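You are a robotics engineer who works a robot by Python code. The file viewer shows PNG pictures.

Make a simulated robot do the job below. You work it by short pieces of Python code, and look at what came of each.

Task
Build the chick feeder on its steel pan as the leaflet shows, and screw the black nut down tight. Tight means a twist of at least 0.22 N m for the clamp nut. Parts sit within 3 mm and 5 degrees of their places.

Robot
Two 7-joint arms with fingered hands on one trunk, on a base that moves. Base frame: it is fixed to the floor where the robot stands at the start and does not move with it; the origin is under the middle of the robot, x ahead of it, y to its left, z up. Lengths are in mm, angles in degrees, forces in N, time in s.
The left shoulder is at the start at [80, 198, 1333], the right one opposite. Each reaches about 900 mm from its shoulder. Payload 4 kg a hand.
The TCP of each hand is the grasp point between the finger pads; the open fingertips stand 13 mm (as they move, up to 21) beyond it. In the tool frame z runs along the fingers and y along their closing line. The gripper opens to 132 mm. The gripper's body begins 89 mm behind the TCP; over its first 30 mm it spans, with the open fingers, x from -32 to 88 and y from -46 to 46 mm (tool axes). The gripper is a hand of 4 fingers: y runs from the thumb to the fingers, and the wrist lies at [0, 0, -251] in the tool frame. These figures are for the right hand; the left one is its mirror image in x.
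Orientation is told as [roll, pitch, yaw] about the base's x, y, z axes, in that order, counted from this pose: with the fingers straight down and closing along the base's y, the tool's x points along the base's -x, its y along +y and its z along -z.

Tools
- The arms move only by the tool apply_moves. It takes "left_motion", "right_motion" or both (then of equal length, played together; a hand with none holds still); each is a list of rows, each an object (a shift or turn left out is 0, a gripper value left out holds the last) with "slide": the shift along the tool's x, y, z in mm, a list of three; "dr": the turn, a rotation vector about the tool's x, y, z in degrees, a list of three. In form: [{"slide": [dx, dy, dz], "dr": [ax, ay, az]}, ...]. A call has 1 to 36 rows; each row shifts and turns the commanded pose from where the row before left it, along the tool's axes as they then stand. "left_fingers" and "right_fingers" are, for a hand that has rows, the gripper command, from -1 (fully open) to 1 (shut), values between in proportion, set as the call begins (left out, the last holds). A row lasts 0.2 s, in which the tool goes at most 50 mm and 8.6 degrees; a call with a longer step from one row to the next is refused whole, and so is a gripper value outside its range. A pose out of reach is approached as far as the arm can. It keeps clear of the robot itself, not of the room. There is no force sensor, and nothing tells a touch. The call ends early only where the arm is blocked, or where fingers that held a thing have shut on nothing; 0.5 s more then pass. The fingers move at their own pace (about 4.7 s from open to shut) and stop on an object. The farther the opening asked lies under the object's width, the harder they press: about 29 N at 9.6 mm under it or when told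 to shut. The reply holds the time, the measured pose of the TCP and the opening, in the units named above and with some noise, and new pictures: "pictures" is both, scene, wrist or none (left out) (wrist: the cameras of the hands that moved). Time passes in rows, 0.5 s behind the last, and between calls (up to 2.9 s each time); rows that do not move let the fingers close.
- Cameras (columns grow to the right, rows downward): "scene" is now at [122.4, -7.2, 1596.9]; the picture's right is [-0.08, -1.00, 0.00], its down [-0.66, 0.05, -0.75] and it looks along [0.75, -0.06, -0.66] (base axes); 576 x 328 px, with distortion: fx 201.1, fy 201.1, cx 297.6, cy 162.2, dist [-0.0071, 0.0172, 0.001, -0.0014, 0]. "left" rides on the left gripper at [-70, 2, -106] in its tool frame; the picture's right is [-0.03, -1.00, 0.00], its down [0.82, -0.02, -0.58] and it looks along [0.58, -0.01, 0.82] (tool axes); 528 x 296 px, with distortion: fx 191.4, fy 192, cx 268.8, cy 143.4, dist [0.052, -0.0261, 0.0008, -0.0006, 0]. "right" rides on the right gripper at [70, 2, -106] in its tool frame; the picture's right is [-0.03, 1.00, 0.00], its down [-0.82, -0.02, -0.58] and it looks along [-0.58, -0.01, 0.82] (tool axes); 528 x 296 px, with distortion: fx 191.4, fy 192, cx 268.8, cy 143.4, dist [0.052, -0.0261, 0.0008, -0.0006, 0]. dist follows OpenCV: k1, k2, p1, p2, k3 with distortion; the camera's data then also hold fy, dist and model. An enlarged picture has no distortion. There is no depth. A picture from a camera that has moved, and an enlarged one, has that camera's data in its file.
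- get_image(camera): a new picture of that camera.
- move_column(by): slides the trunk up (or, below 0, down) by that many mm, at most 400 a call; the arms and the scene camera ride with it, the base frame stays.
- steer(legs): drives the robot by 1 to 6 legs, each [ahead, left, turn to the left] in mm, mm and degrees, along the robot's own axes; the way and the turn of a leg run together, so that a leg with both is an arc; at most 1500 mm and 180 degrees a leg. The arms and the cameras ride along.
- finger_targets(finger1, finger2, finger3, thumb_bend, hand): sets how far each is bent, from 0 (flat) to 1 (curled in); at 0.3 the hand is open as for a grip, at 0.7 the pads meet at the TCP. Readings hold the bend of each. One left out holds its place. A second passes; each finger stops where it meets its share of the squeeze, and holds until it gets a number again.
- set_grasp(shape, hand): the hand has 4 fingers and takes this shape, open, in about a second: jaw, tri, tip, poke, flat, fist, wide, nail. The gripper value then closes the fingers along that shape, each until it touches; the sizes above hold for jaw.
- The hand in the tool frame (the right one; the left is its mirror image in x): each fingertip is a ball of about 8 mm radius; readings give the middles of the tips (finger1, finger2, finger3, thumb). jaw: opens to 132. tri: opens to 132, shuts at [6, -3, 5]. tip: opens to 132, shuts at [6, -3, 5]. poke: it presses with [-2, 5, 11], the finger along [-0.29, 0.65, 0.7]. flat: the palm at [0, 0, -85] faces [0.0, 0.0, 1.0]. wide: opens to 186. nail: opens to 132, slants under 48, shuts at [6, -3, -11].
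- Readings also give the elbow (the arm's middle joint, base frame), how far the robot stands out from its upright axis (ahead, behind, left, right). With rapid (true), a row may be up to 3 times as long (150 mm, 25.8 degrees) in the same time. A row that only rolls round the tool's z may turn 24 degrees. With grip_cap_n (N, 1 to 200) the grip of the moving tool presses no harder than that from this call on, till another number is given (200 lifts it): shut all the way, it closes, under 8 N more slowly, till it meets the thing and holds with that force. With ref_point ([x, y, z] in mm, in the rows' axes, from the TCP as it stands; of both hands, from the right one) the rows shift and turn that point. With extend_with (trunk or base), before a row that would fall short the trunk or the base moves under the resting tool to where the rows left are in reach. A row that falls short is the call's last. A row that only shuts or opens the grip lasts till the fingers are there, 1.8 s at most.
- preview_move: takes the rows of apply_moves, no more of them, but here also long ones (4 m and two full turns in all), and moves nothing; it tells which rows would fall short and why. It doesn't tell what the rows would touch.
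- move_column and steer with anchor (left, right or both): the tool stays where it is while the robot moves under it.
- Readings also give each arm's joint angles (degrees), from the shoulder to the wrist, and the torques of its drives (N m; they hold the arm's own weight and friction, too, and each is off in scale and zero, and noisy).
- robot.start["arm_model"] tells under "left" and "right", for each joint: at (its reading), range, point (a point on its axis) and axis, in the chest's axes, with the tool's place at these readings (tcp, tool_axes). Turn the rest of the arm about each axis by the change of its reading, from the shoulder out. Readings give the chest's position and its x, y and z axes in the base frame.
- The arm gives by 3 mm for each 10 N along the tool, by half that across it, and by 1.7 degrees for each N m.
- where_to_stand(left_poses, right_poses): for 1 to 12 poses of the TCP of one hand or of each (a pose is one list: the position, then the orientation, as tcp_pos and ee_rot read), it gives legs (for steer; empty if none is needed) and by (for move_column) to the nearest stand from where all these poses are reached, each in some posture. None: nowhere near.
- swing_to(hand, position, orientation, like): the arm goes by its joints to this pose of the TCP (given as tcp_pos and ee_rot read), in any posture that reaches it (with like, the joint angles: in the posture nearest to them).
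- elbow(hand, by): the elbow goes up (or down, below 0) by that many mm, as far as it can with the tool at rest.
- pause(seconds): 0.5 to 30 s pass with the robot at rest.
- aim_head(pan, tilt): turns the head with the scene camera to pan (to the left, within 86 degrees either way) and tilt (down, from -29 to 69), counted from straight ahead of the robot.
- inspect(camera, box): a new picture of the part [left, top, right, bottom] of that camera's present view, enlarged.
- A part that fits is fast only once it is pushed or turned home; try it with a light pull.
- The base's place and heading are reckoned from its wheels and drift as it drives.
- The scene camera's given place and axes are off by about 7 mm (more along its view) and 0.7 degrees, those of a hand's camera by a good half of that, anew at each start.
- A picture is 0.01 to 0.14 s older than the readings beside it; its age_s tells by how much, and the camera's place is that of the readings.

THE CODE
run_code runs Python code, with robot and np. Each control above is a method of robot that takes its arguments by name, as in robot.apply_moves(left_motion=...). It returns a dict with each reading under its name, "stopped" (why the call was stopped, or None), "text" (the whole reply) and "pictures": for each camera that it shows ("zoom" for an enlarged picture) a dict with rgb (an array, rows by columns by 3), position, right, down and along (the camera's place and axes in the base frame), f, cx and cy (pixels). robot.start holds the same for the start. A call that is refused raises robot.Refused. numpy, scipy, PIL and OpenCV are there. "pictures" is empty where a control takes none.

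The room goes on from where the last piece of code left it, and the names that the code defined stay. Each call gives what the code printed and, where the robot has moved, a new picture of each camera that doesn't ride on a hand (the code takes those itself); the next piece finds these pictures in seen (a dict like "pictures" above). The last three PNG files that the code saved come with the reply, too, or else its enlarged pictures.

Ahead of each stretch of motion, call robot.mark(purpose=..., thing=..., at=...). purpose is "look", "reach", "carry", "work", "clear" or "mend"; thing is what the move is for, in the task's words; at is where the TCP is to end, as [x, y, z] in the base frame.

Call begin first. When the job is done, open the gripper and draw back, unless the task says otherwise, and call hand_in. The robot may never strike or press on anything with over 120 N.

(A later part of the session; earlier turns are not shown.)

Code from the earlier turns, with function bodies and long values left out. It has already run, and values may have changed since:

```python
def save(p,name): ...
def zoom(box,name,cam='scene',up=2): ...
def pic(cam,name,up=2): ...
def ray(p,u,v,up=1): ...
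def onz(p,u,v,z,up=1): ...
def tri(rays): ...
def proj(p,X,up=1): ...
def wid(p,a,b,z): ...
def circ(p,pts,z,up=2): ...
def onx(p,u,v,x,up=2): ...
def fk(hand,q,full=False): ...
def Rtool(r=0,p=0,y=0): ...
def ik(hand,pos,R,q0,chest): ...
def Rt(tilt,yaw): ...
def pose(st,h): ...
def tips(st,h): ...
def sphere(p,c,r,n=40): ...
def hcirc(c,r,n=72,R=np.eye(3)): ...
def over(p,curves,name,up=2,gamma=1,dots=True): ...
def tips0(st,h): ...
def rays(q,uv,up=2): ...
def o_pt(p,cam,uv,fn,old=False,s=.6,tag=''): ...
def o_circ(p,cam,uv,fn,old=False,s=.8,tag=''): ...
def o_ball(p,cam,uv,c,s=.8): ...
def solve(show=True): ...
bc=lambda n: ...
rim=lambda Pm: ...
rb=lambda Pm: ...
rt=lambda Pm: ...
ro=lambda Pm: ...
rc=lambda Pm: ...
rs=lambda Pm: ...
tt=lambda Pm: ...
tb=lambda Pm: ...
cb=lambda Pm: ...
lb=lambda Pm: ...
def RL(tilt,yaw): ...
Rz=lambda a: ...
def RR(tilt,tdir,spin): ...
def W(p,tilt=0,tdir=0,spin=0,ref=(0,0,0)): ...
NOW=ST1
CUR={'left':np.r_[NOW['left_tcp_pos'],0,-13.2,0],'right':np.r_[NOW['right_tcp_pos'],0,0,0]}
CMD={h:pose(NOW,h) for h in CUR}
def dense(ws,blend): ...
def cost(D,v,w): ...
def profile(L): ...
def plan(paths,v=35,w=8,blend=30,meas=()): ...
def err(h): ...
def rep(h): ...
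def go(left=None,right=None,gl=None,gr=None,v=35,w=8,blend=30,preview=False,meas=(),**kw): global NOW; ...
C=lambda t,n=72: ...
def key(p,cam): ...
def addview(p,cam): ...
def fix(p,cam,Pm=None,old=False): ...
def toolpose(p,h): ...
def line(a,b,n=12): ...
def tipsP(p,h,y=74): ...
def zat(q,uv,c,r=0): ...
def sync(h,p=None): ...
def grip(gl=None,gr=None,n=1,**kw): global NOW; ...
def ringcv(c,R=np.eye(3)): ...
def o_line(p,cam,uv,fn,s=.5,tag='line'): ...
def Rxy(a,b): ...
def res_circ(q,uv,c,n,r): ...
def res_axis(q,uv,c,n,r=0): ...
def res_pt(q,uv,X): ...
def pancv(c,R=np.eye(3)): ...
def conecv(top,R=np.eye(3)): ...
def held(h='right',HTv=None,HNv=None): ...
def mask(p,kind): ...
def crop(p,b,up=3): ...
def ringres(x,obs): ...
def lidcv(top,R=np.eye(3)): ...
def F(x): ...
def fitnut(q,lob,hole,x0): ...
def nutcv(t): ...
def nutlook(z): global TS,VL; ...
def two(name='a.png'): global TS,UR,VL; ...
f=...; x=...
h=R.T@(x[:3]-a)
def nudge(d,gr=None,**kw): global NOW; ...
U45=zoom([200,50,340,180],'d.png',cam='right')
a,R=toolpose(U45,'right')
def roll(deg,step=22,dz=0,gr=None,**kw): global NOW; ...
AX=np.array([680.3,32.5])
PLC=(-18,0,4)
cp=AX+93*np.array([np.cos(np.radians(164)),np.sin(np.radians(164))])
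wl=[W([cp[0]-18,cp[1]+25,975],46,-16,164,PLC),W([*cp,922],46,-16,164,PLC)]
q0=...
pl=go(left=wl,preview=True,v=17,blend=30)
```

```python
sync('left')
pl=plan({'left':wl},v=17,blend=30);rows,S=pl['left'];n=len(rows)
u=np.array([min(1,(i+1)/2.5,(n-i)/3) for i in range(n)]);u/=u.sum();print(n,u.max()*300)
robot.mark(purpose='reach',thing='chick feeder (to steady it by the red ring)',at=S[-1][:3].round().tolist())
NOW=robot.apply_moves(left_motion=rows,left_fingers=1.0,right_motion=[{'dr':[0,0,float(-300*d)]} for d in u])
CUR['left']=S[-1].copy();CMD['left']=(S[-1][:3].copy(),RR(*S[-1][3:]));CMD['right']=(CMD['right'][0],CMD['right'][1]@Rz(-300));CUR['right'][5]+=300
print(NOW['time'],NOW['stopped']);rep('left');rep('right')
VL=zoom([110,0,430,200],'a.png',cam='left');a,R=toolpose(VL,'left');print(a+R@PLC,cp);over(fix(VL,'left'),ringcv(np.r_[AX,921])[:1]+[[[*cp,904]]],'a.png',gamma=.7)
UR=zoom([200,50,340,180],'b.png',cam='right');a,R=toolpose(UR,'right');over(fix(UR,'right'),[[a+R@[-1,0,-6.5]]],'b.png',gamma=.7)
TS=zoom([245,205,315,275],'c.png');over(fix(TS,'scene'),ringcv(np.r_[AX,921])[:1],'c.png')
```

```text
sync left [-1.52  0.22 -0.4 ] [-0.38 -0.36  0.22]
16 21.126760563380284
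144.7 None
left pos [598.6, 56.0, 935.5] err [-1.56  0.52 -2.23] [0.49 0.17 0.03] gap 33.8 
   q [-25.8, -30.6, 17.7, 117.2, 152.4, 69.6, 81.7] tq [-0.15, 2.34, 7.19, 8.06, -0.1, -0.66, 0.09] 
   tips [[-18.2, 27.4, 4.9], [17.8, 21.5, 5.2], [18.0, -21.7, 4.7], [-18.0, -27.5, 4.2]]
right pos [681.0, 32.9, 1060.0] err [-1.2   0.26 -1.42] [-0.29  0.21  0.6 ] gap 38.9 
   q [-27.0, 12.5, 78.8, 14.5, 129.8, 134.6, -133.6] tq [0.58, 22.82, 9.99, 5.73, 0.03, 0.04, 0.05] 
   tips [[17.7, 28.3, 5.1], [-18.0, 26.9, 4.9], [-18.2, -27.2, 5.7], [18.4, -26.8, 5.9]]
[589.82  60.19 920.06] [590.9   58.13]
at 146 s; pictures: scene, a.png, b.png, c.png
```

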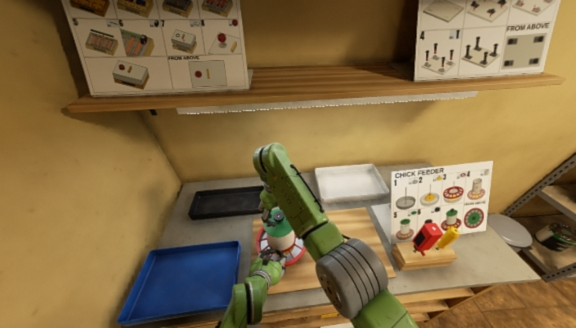

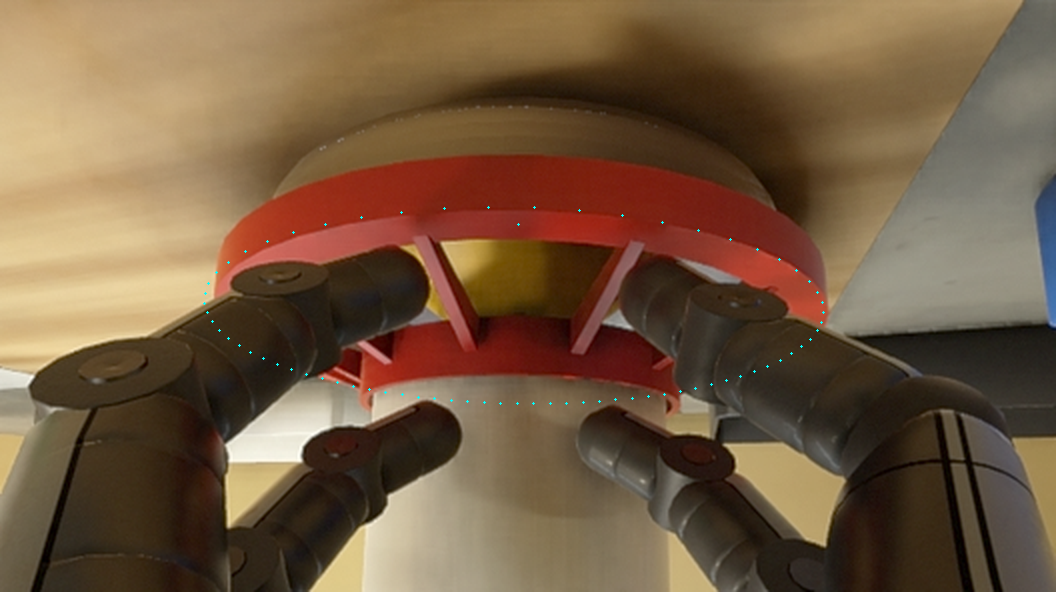

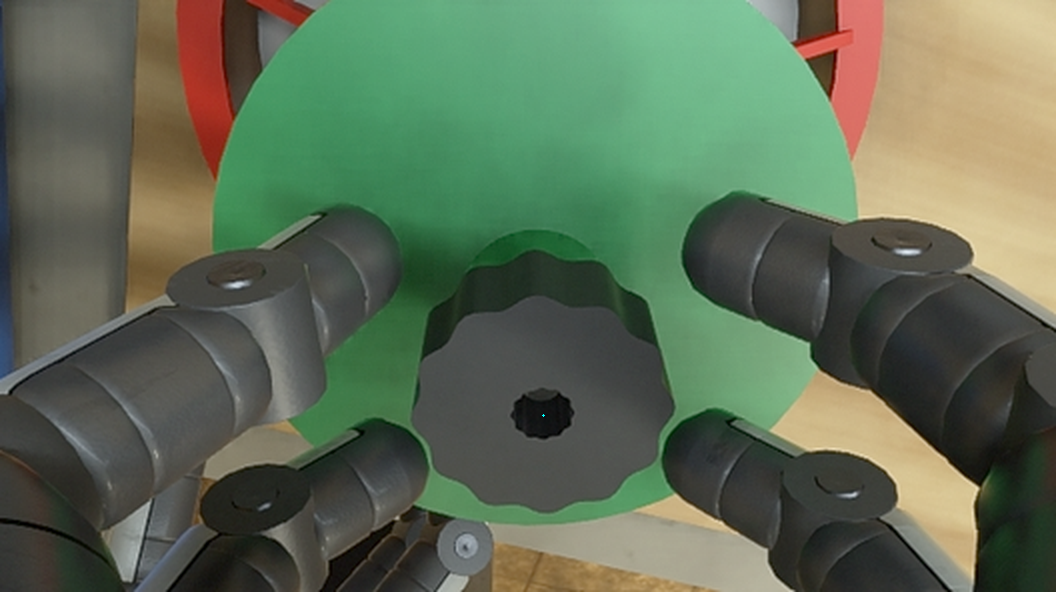

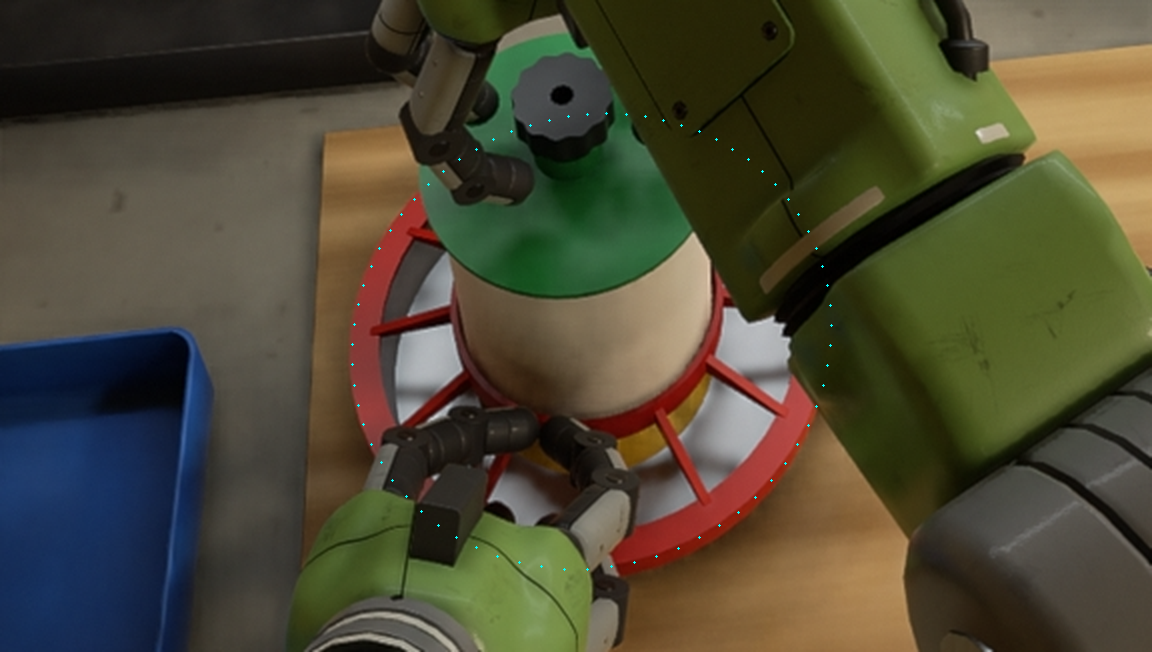

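```python
robot.mark(purpose='work',thing='black nut',at=CUR['right'][:3].round().tolist())
go(left=[W([cp[0]+1,cp[1]-0.5,910.5],46,-16,164,PLC)],right=[CUR['right'].copy()],v=2.2,gr=0)
VL=zoom([110,0,430,200],'a.png',cam='left');a,R=toolpose(VL,'left');print(a+R@PLC,cp);over(fix(VL,'left'),[[[*cp,904]]],'a.png',gamma=.7)
UR=zoom([200,50,340,180],'b.png',cam='right');a,R=toolpose(UR,'right');over(fix(UR,'right'),[[a+R@[-1,0,-6.5]]],'b.png',gamma=.7)
```

```text
t 149.4 stopped None chest [150.6, 0.3, 1388.2]
left pos [600.0, 54.3, 931.3] err [-1.16 -0.68  5.07] [ 0.37 -0.21  0.03] gap 0.3 
   q [-25.8, -30.1, 17.0, 116.2, 152.8, 68.0, 82.4] tq [0.1, -0.78, 3.33, 3.29, -0.17, 0.47, 0.02] 
   tips [[-18.3, 3.8, 3.5], [17.8, 5.8, 3.8], [17.9, -5.5, 3.0], [-18.0, -5.7, 3.2]]
right pos [680.7, 32.8, 1059.5] err [-1.5   0.16 -1.92] [-0.2   0.25  0.4 ] gap 14.6 
   q [-27.0, 12.6, 78.5, 14.6, 129.9, 134.4, -133.3] tq [-0.32, 23.46, 10.26, 5.83, 0.43, 0.25, 0.01] 
   tips [[18.5, 13.8, 4.5], [-18.2, 12.5, 4.4], [-18.6, -15.2, 4.7], [18.8, -14.6, 5.0]]
[592.58  58.55 914.52] [590.9   58.13]
at 149 s; pictures: scene, a.png, b.png
```

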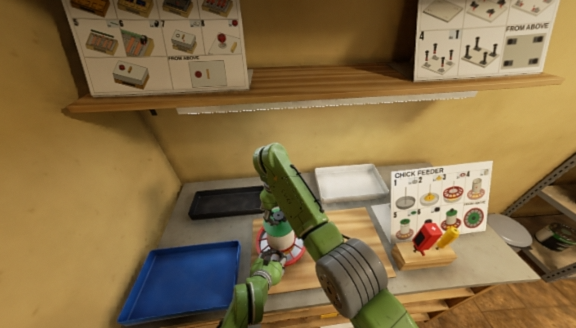

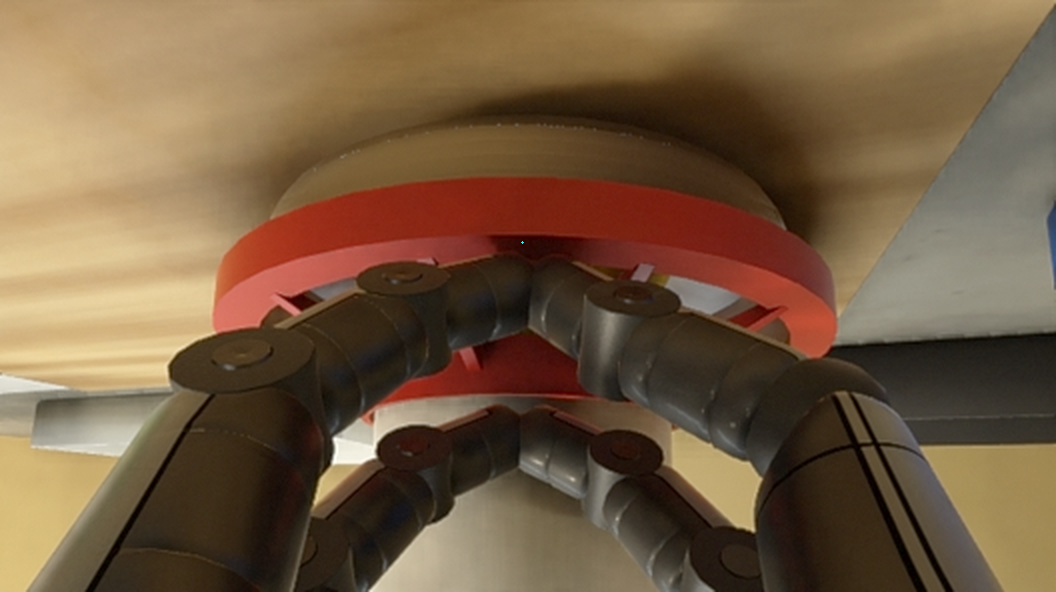

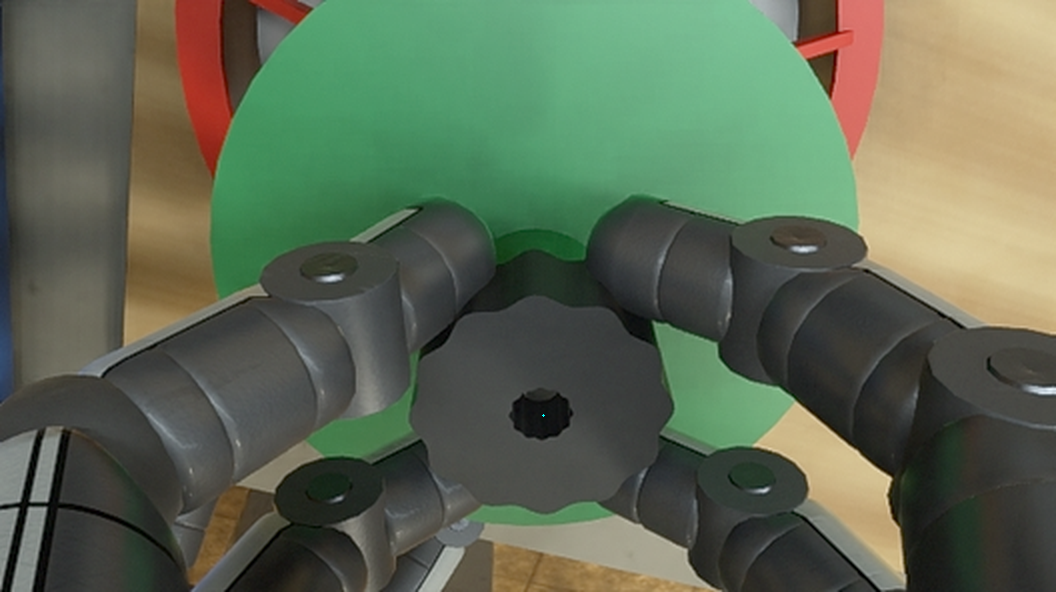

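```python
def look3():
    global VL,UR,TS
    VL=zoom([110,0,430,200],'a.png',cam='left');over(VL,[],'a.png',gamma=.7)
    UR=zoom([200,50,340,180],'b.png',cam='right');a,R=toolpose(UR,'right');over(fix(UR,'right'),[[a+R@[-1,0,-6.5]]],'b.png',gamma=.7)
    TS=zoom([245,205,315,275],'c.png')
roll(300,step=20,dz=1.1)
look3()
```

```text
t 153.3 stopped None spin -100.0
right pos [680.9, 33.3, 1059.0] err [-1.3   0.66 -1.32] [0.12 0.08 0.3 ] gap 14.4 
   q [-27.0, 15.8, 55.6, 44.7, 112.2, 157.0, 148.9] tq [-0.35, 23.55, 10.15, 5.34, 0.56, 0.4, 0.02] 
   tips [[17.6, 13.7, 3.9], [-18.2, 12.5, 4.4], [-17.9, -13.9, 5.0], [18.4, -13.8, 5.6]]
at 153 s; pictures: scene, a.png, b.png, c.png
```

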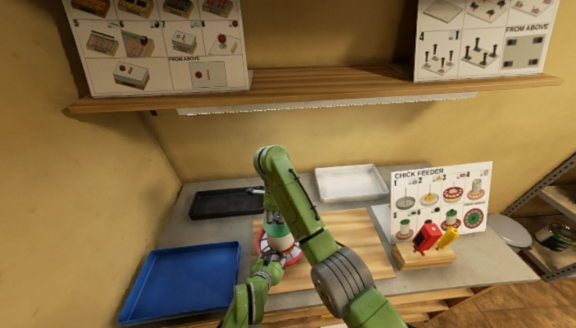

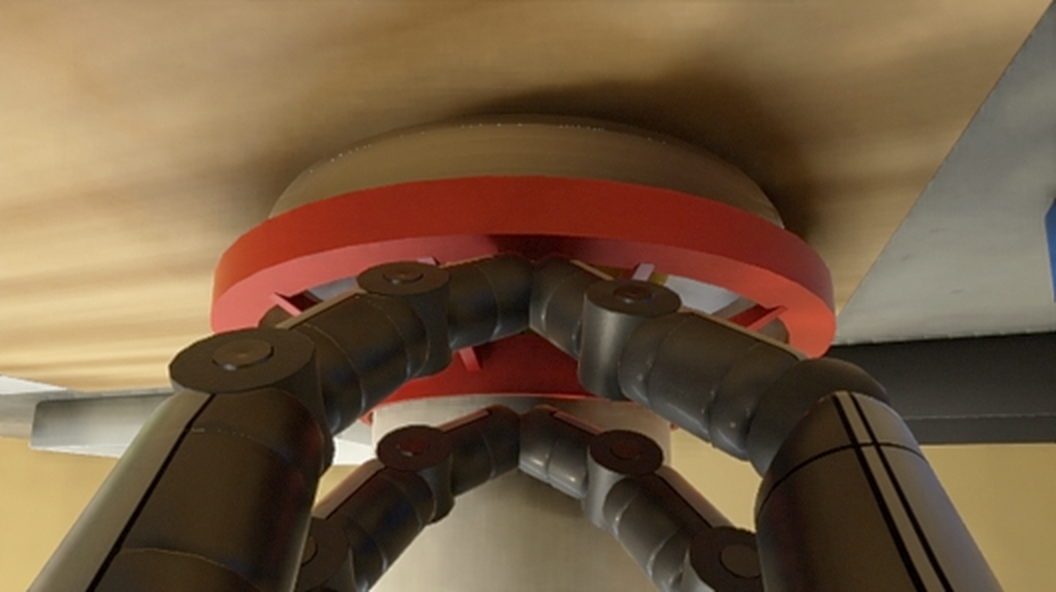

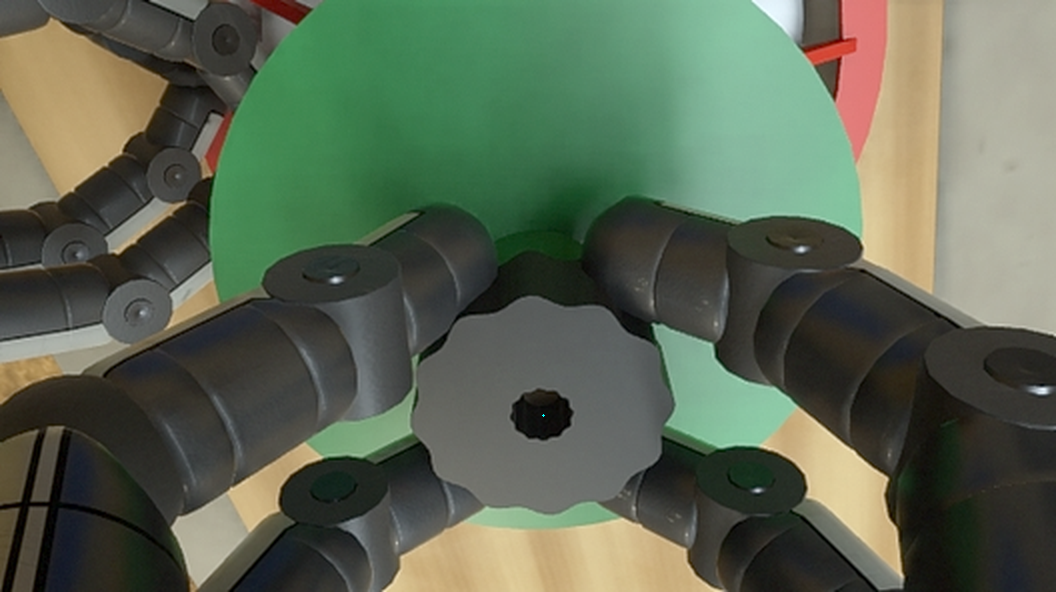

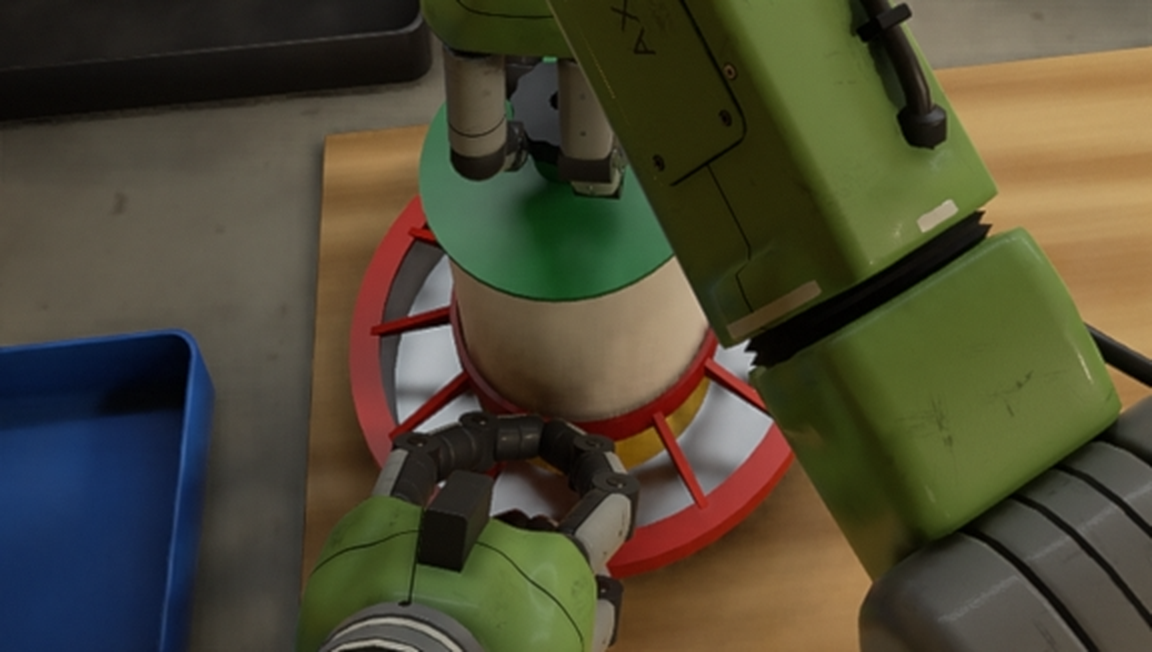

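```python
def regrip():
    grip(gr=38);roll(-300,step=23.5);grip(gr=0)
def stroke(parts):
    for d in parts:
        roll(d,step=18,dz=1.2*d/300)
        if abs(NOW['right_joint torques'][6]-0.04)>0.11: print('resistance');return True
    return False
regrip()
res=stroke([150,75,75])
look3()
```

```text
t 155.0 stopped None
right pos [680.6, 34.2, 1058.3] err [-1.6   1.56 -2.02] [0.21 0.06 0.4 ] gap 38.9 
   q [-26.9, 15.8, 55.7, 44.6, 112.3, 157.0, 148.7] tq [0.39, 22.87, 9.62, 5.49, 0.05, 0.02, 0.06] 
   tips [[18.1, 27.3, 5.8], [-18.2, 27.2, 5.5], [-17.6, -26.8, 5.1], [19.6, -25.9, 4.8]]
   bend [0.58, 0.58, 0.59, 0.58]
t 158.5 stopped None spin 200.0
right pos [680.9, 33.3, 1057.8] err [-1.3   0.66 -2.52] [0.02 0.22 0.5 ] gap 38.9 
   q [-27.0, 12.4, 77.6, 16.2, 129.5, 135.3, -134.0] tq [0.25, 22.66, 10.46, 5.26, 0.07, -0.07, 0.07] 
   tips [[18.1, 27.3, 5.8], [-18.2, 27.2, 5.5], [-17.6, -26.8, 5.1], [19.6, -25.9, 4.8]]
t 160.4 stopped None
right pos [679.2, 34.1, 1057.2] err [-3.    1.46 -3.12] [0.02 0.22 0.4 ] gap 13.6 
   q [-27.0, 12.4, 77.5, 16.3, 129.6, 135.3, -133.8] tq [1.0, 22.81, 10.39, 6.2, -0.45, -0.32, 0.0] 
   tips [[17.5, 14.8, 3.7], [-18.4, 14.3, 3.8], [-17.9, -12.8, 5.1], [19.0, -11.8, 5.5]]
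   bend [0.66, 0.67, 0.67, 0.66]
t 163.0 stopped None spin 50.0
right pos [681.3, 31.7, 1057.5] err [-0.9  -0.94 -2.22] [-0.08  0.06  0.6 ] gap 13.5 
   q [-26.9, 14.5, 59.6, 39.9, 117.1, 151.3, 3.6] tq [0.09, 23.08, 10.27, 5.99, 0.18, 0.36, 0.08] 
   tips [[17.5, 14.8, 3.7], [-18.4, 14.3, 3.8], [-17.3, -12.2, 5.0], [19.3, -13.1, 5.0]]
t 164.5 stopped None spin -25.0
right pos [681.1, 31.9, 1057.1] err [-1.1  -0.74 -2.32] [-0.18  0.08  0.4 ] gap 13.6 
   q [-27.0, 14.9, 58.9, 40.3, 116.6, 151.8, 78.3] tq [0.2, 25.4, 10.59, 6.17, 0.12, -0.02, 0.12] 
   tips [[17.5, 14.8, 3.7], [-18.4, 14.3, 3.8], [-17.3, -12.2, 5.0], [19.3, -13.1, 5.0]]
t 166.1 stopped None spin -100.0
right pos [680.3, 33.6, 1055.8] err [-1.9   0.96 -3.32] [0.03 0.2  0.5 ] gap 13.7 
   q [-26.9, 15.8, 55.1, 44.9, 112.5, 156.8, 149.1] tq [0.34, 23.75, 10.47, 6.18, -0.1, -0.03, 0.08] 
   tips [[17.5, 14.8, 3.7], [-18.4, 14.3, 3.8], [-17.3, -12.2, 5.0], [19.3, -13.1, 5.0]]
at 166 s; pictures: scene, a.png, b.png, c.png
```

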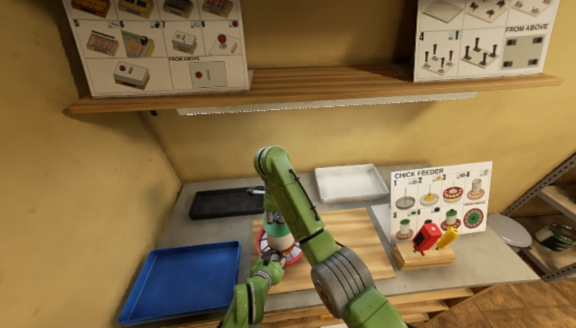

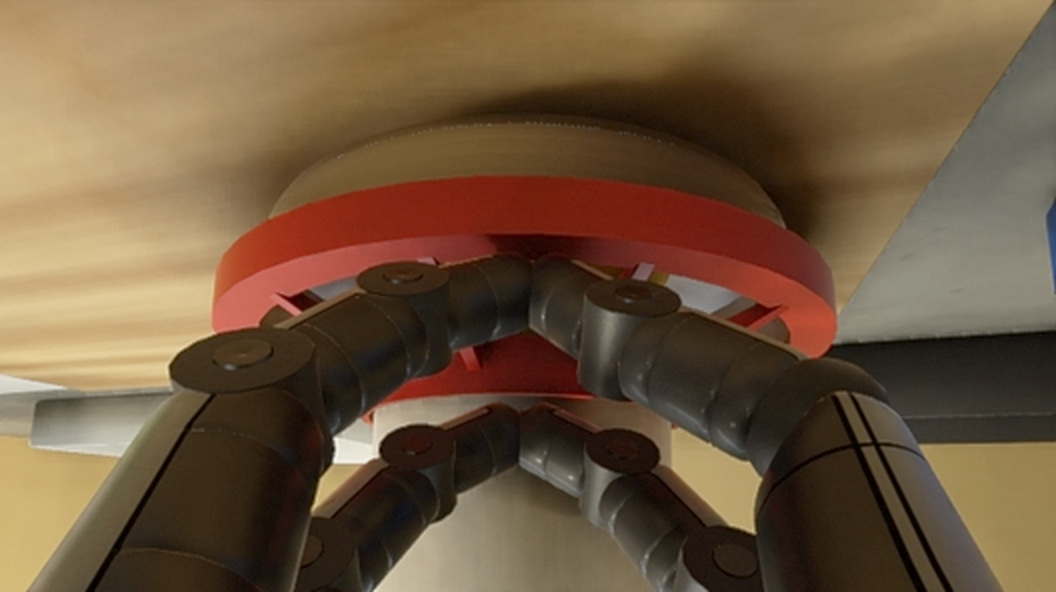

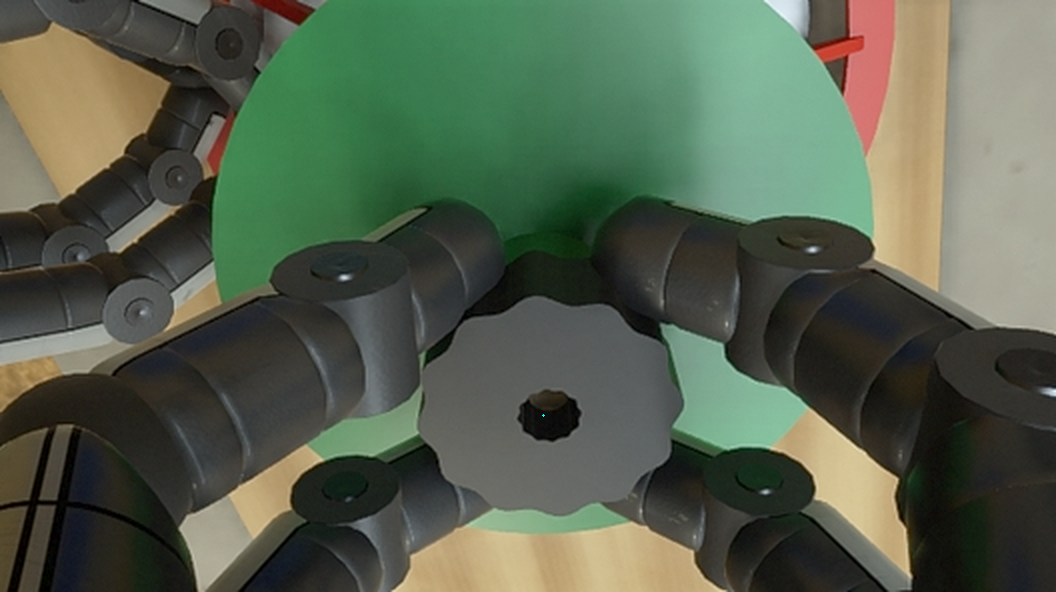

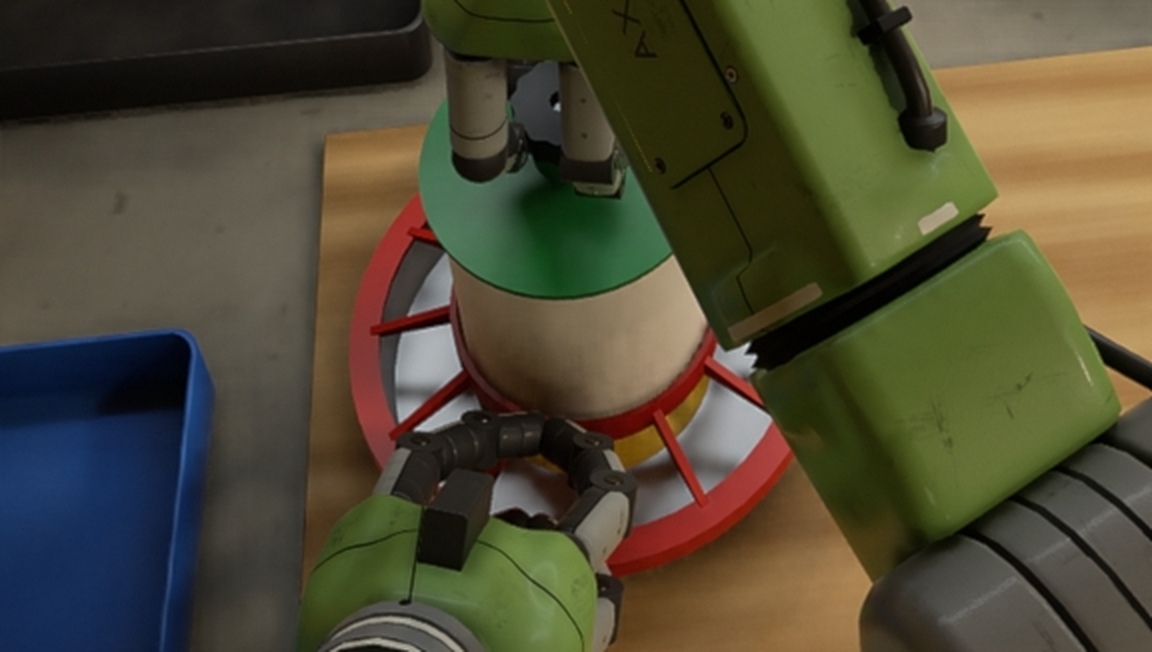

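```python
grip(gr=38);roll(-303,step=23.5,dz=0.3);grip(gr=0,grip_cap_n=20)
UR0=zoom([200,50,340,180],'d.png',cam='right')
res=stroke([60,50,45,45,45,45])
look3()
```

```text
t 167.4 stopped None
right pos [680.3, 33.4, 1056.3] err [-1.9   0.76 -2.82] [0.03 0.2  0.6 ] gap 39.4 
   q [-26.9, 15.8, 55.3, 44.9, 112.5, 156.8, 148.9] tq [0.01, 22.92, 9.4, 5.39, 0.04, 0.04, 0.04] 
   tips [[17.6, 27.0, 5.3], [-18.5, 27.8, 4.4], [-17.5, -28.1, 5.5], [18.2, -27.5, 4.6]]
   bend [0.58, 0.59, 0.58, 0.58]
t 170.8 stopped None spin 203.0
right pos [680.1, 33.2, 1055.7] err [-2.1   0.56 -3.12] [-0.14 -0.17  0.4 ] gap 38.6 
   q [-27.1, 11.5, 77.8, 17.0, 129.7, 134.6, -136.4] tq [0.32, 22.23, 10.12, 6.3, 0.18, -0.06, 0.1] 
   tips [[17.6, 27.0, 5.3], [-18.5, 27.8, 4.4], [-17.9, -26.8, 4.9], [18.2, -27.5, 4.6]]
t 172.7 stopped None
right pos [679.4, 33.1, 1056.0] err [-2.8   0.46 -2.82] [-0.01 -0.22  0.2 ] gap 14.3 
   q [-27.0, 11.4, 77.8, 17.0, 129.8, 134.5, -136.2] tq [-0.48, 22.9, 10.82, 6.64, 0.53, 0.04, 0.08] 
   tips [[18.3, 14.7, 4.9], [-18.3, 10.0, 4.2], [-18.2, -12.2, 4.1], [18.8, -15.7, 5.3]]
   bend [0.66, 0.69, 0.68, 0.65]
t 174.4 stopped None spin 143.0
right pos [681.1, 34.8, 1055.1] err [-1.1   2.16 -3.48] [-0.1  0.2  0.1] gap 14.4 
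   q [-27.1, 12.6, 68.6, 29.3, 123.3, 143.5, -82.5] tq [1.07, 26.05, 10.59, 6.82, -0.53, -0.47, 0.07] 
   tips [[18.7, 13.9, 3.4], [-17.5, 10.3, 4.7], [-18.2, -10.9, 2.9], [19.1, -14.3, 2.7]]
t 175.9 stopped None spin 93.0
right pos [679.9, 34.4, 1054.7] err [-2.3   1.76 -3.68] [-0.22  0.29  0.6 ] gap 14.5 
   q [-27.0, 14.7, 60.0, 39.3, 116.6, 151.9, -39.8] tq [1.89, 26.56, 11.54, 6.69, -0.74, -0.5, 0.05] 
   tips [[18.7, 13.9, 3.4], [-17.5, 10.3, 4.7], [-17.9, -11.3, 4.4], [19.1, -14.3, 2.7]]
t 177.4 stopped None spin 48.0
right pos [681.1, 33.3, 1055.5] err [-1.1   0.66 -2.7 ] [0.21 0.08 0.4 ] gap 14.7 
   q [-26.8, 14.3, 59.4, 40.2, 117.5, 151.1, 5.9] tq [0.49, 23.94, 10.23, 5.72, -0.03, 0.15, 0.03] 
   tips [[18.1, 14.2, 5.1], [-17.5, 10.3, 4.7], [-17.9, -11.3, 4.4], [19.6, -15.0, 5.0]]
t 178.9 stopped None spin 3.0
right pos [682.5, 33.7, 1055.8] err [ 0.3   1.06 -2.22] [-0.01  0.2   0.3 ] gap 14.7 
   q [-27.0, 14.4, 60.5, 38.4, 118.4, 149.8, 52.1] tq [-1.1, 23.86, 10.25, 5.93, 0.65, 0.58, 0.04] 
   tips [[18.1, 14.2, 5.1], [-17.5, 10.3, 4.7], [-17.6, -11.8, 3.8], [19.6, -15.0, 5.0]]
t 180.4 stopped None spin -42.0
right pos [681.9, 33.1, 1056.1] err [-0.3   0.46 -1.74] [-0.15  0.13  0.4 ] gap 15.1 
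   q [-27.0, 14.2, 61.0, 38.1, 118.3, 149.9, 96.8] tq [-0.43, 23.74, 9.99, 5.88, 0.82, 0.45, 0.07] 
   tips [[17.6, 14.0, 4.2], [-17.5, 10.3, 4.7], [-18.3, -11.2, 4.2], [19.6, -15.0, 5.0]]
t 181.9 stopped None spin -87.0
right pos [680.9, 32.7, 1055.7] err [-1.3   0.06 -1.96] [-0.21  0.09  0.6 ] gap 15.2 
   q [-26.9, 14.6, 58.5, 41.3, 116.1, 152.5, 139.6] tq [-1.11, 23.77, 10.37, 6.1, 1.02, 0.63, 0.29] 
   tips [[18.0, 13.7, 4.0], [-17.5, 10.3, 4.7], [-17.9, -11.3, 2.9], [19.6, -15.1, 4.5]]
resistance
at 182 s; pictures: scene, a.png, b.png, c.png
```

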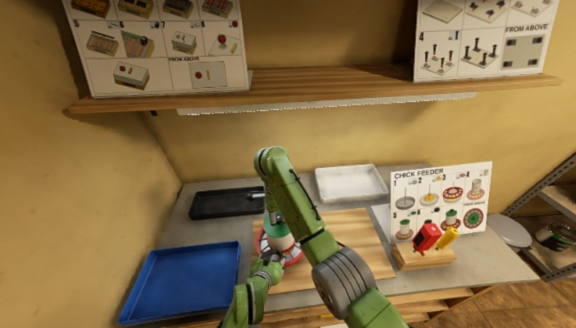

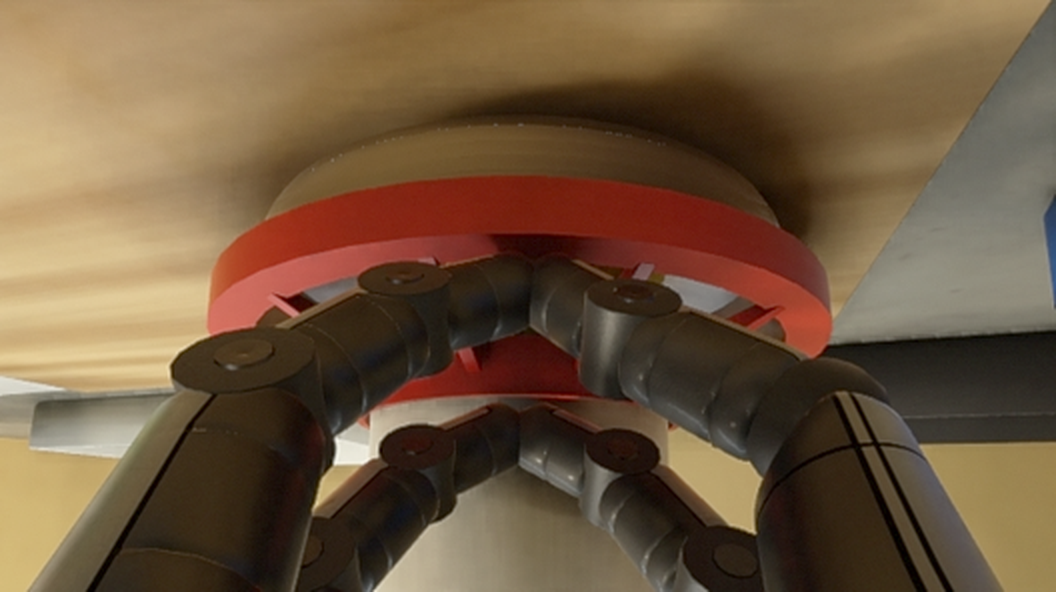

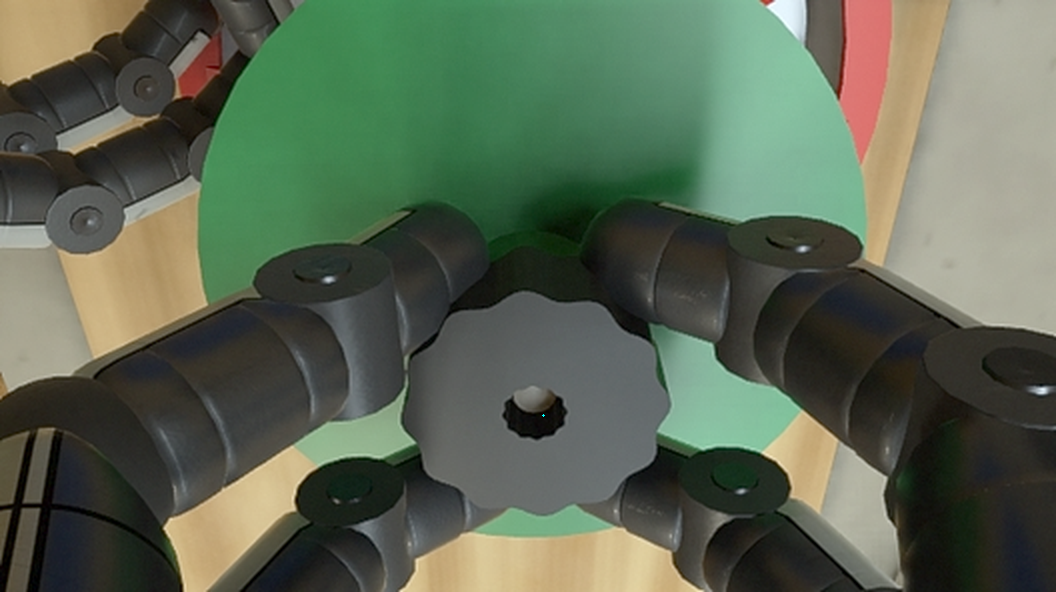

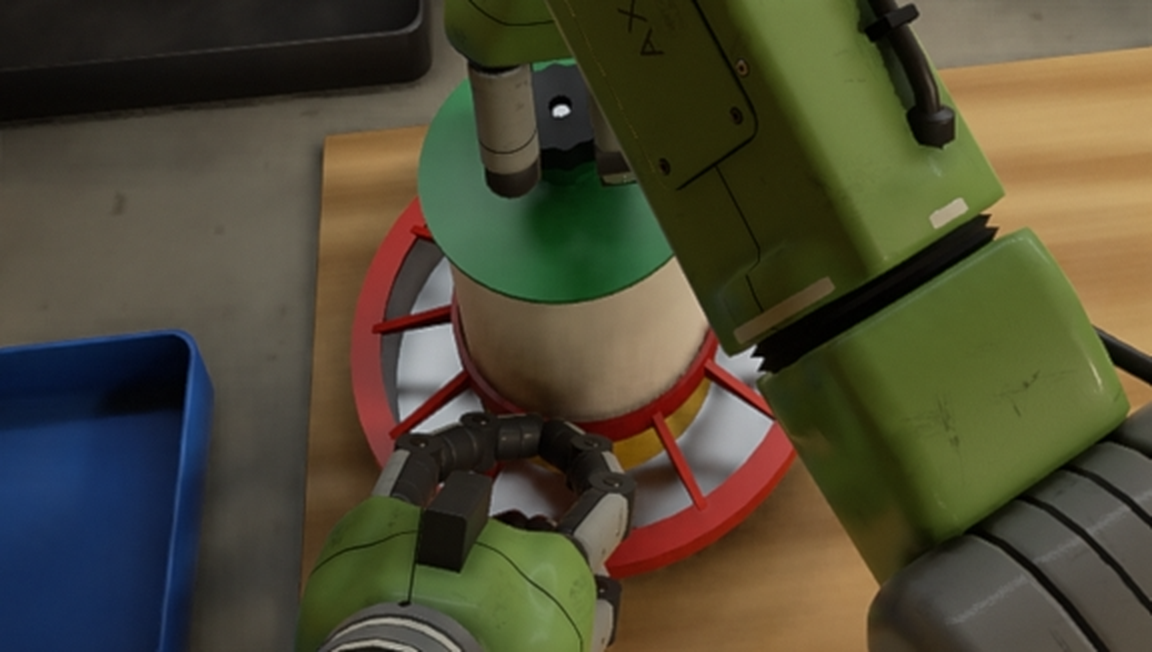

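```python
roll(10,step=5)
look3()
print(NOW['left_joint torques'])
```

```text
t 183.2 stopped None spin -97.0
right pos [680.8, 33.1, 1055.6] err [-1.4   0.46 -2.06] [-0.1   0.01  0.6 ] gap 15.2 
   q [-27.0, 15.4, 56.3, 43.5, 114.3, 154.4, 147.8] tq [-1.68, 23.98, 9.8, 5.95, 1.15, 0.9, 0.29] 
   tips [[18.0, 13.7, 4.0], [-17.5, 10.3, 4.7], [-17.9, -11.3, 2.9], [19.6, -15.1, 4.5]]
[-1.35, -0.18, 2.36, 3.54, 0.67, 0.7, 0.18]
at 183 s; pictures: scene, a.png, b.png, c.png
```

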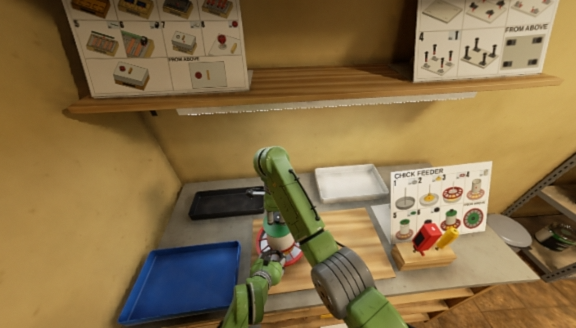

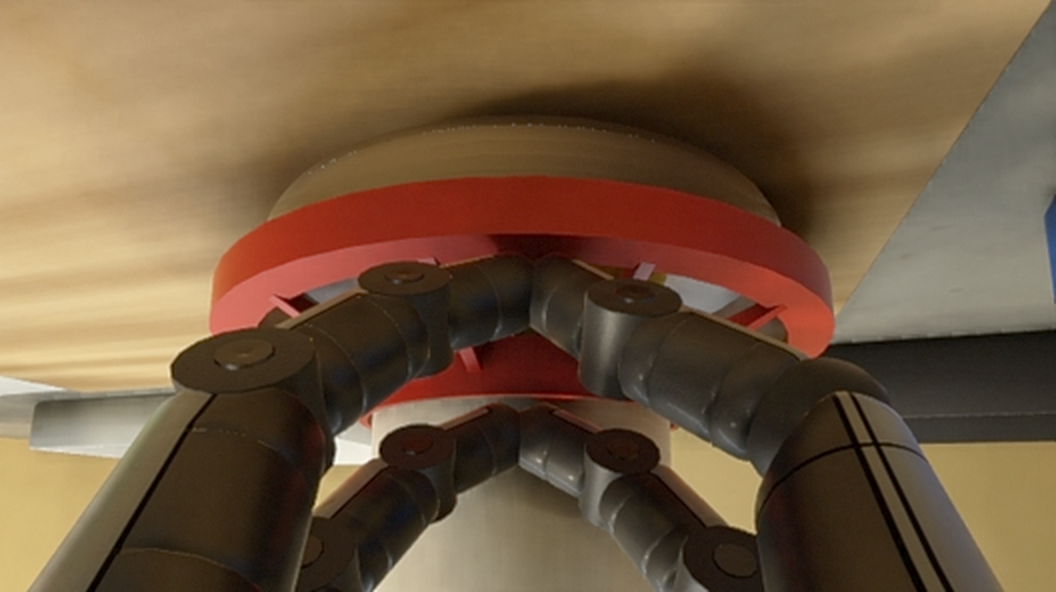

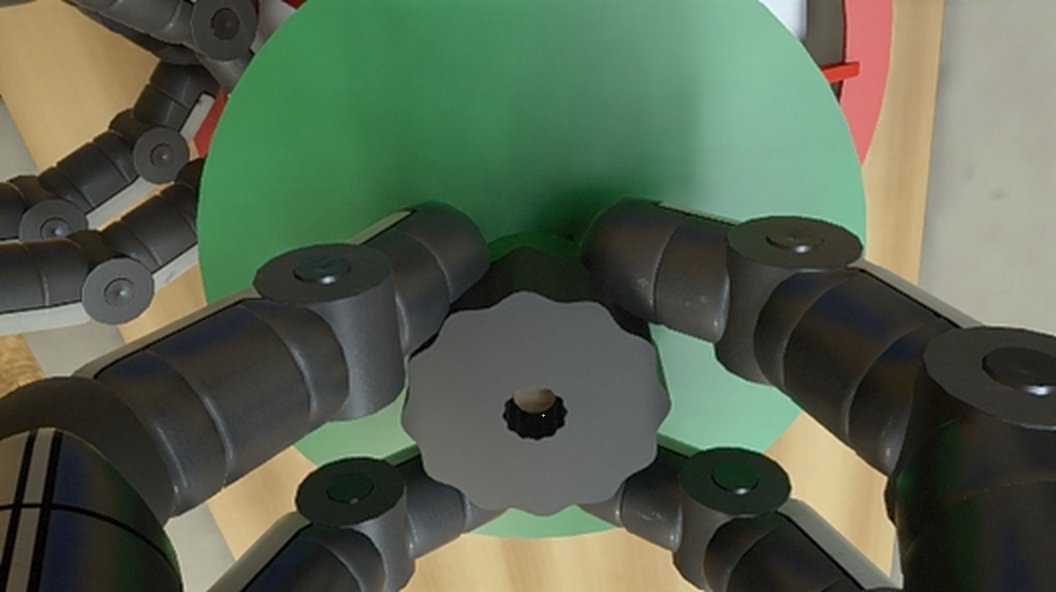

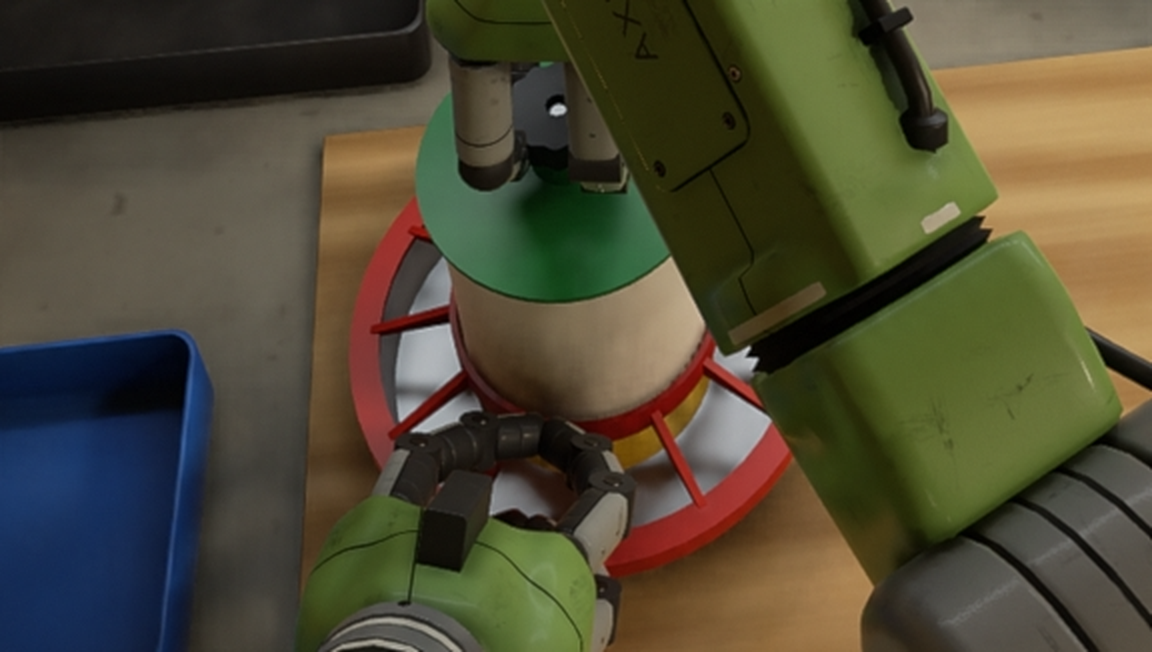

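```python
P0=zoom([200,30,350,75],'a.png',cam='left');over(P0,[],'a.png',gamma=.6)
roll(15,step=6)
P1=zoom([200,30,350,75],'b.png',cam='left');over(P1,[],'b.png',gamma=.6)
UR=zoom([200,50,340,180],'c.png',cam='right');over(UR,[],'c.png',gamma=.7)
print(NOW['left_joint torques'])
r=robot.get_image(camera='right');print([k for k in r.keys()][:12], r.get('right_joint torques'))
```

```text
t 184.7 stopped None spin -112.0
right pos [680.8, 32.5, 1056.0] err [-1.4  -0.14 -1.66] [ 0.06 -0.13  0.9 ] gap 15.1 
   q [-26.9, 16.3, 53.0, 47.2, 111.4, 157.7, 159.7] tq [-1.57, 25.2, 10.55, 6.19, 1.1, 0.7, 0.32] 
   tips [[18.0, 13.7, 4.0], [-17.5, 10.3, 4.7], [-18.3, -10.4, 3.5], [19.6, -15.1, 4.5]]
[-1.32, -0.43, 2.29, 3.58, 0.8, 0.75, 0.25]
['stopped', 'text', 'taken', 'pictures'] None
at 185 s; pictures: scene, a.png, b.png, c.png
```

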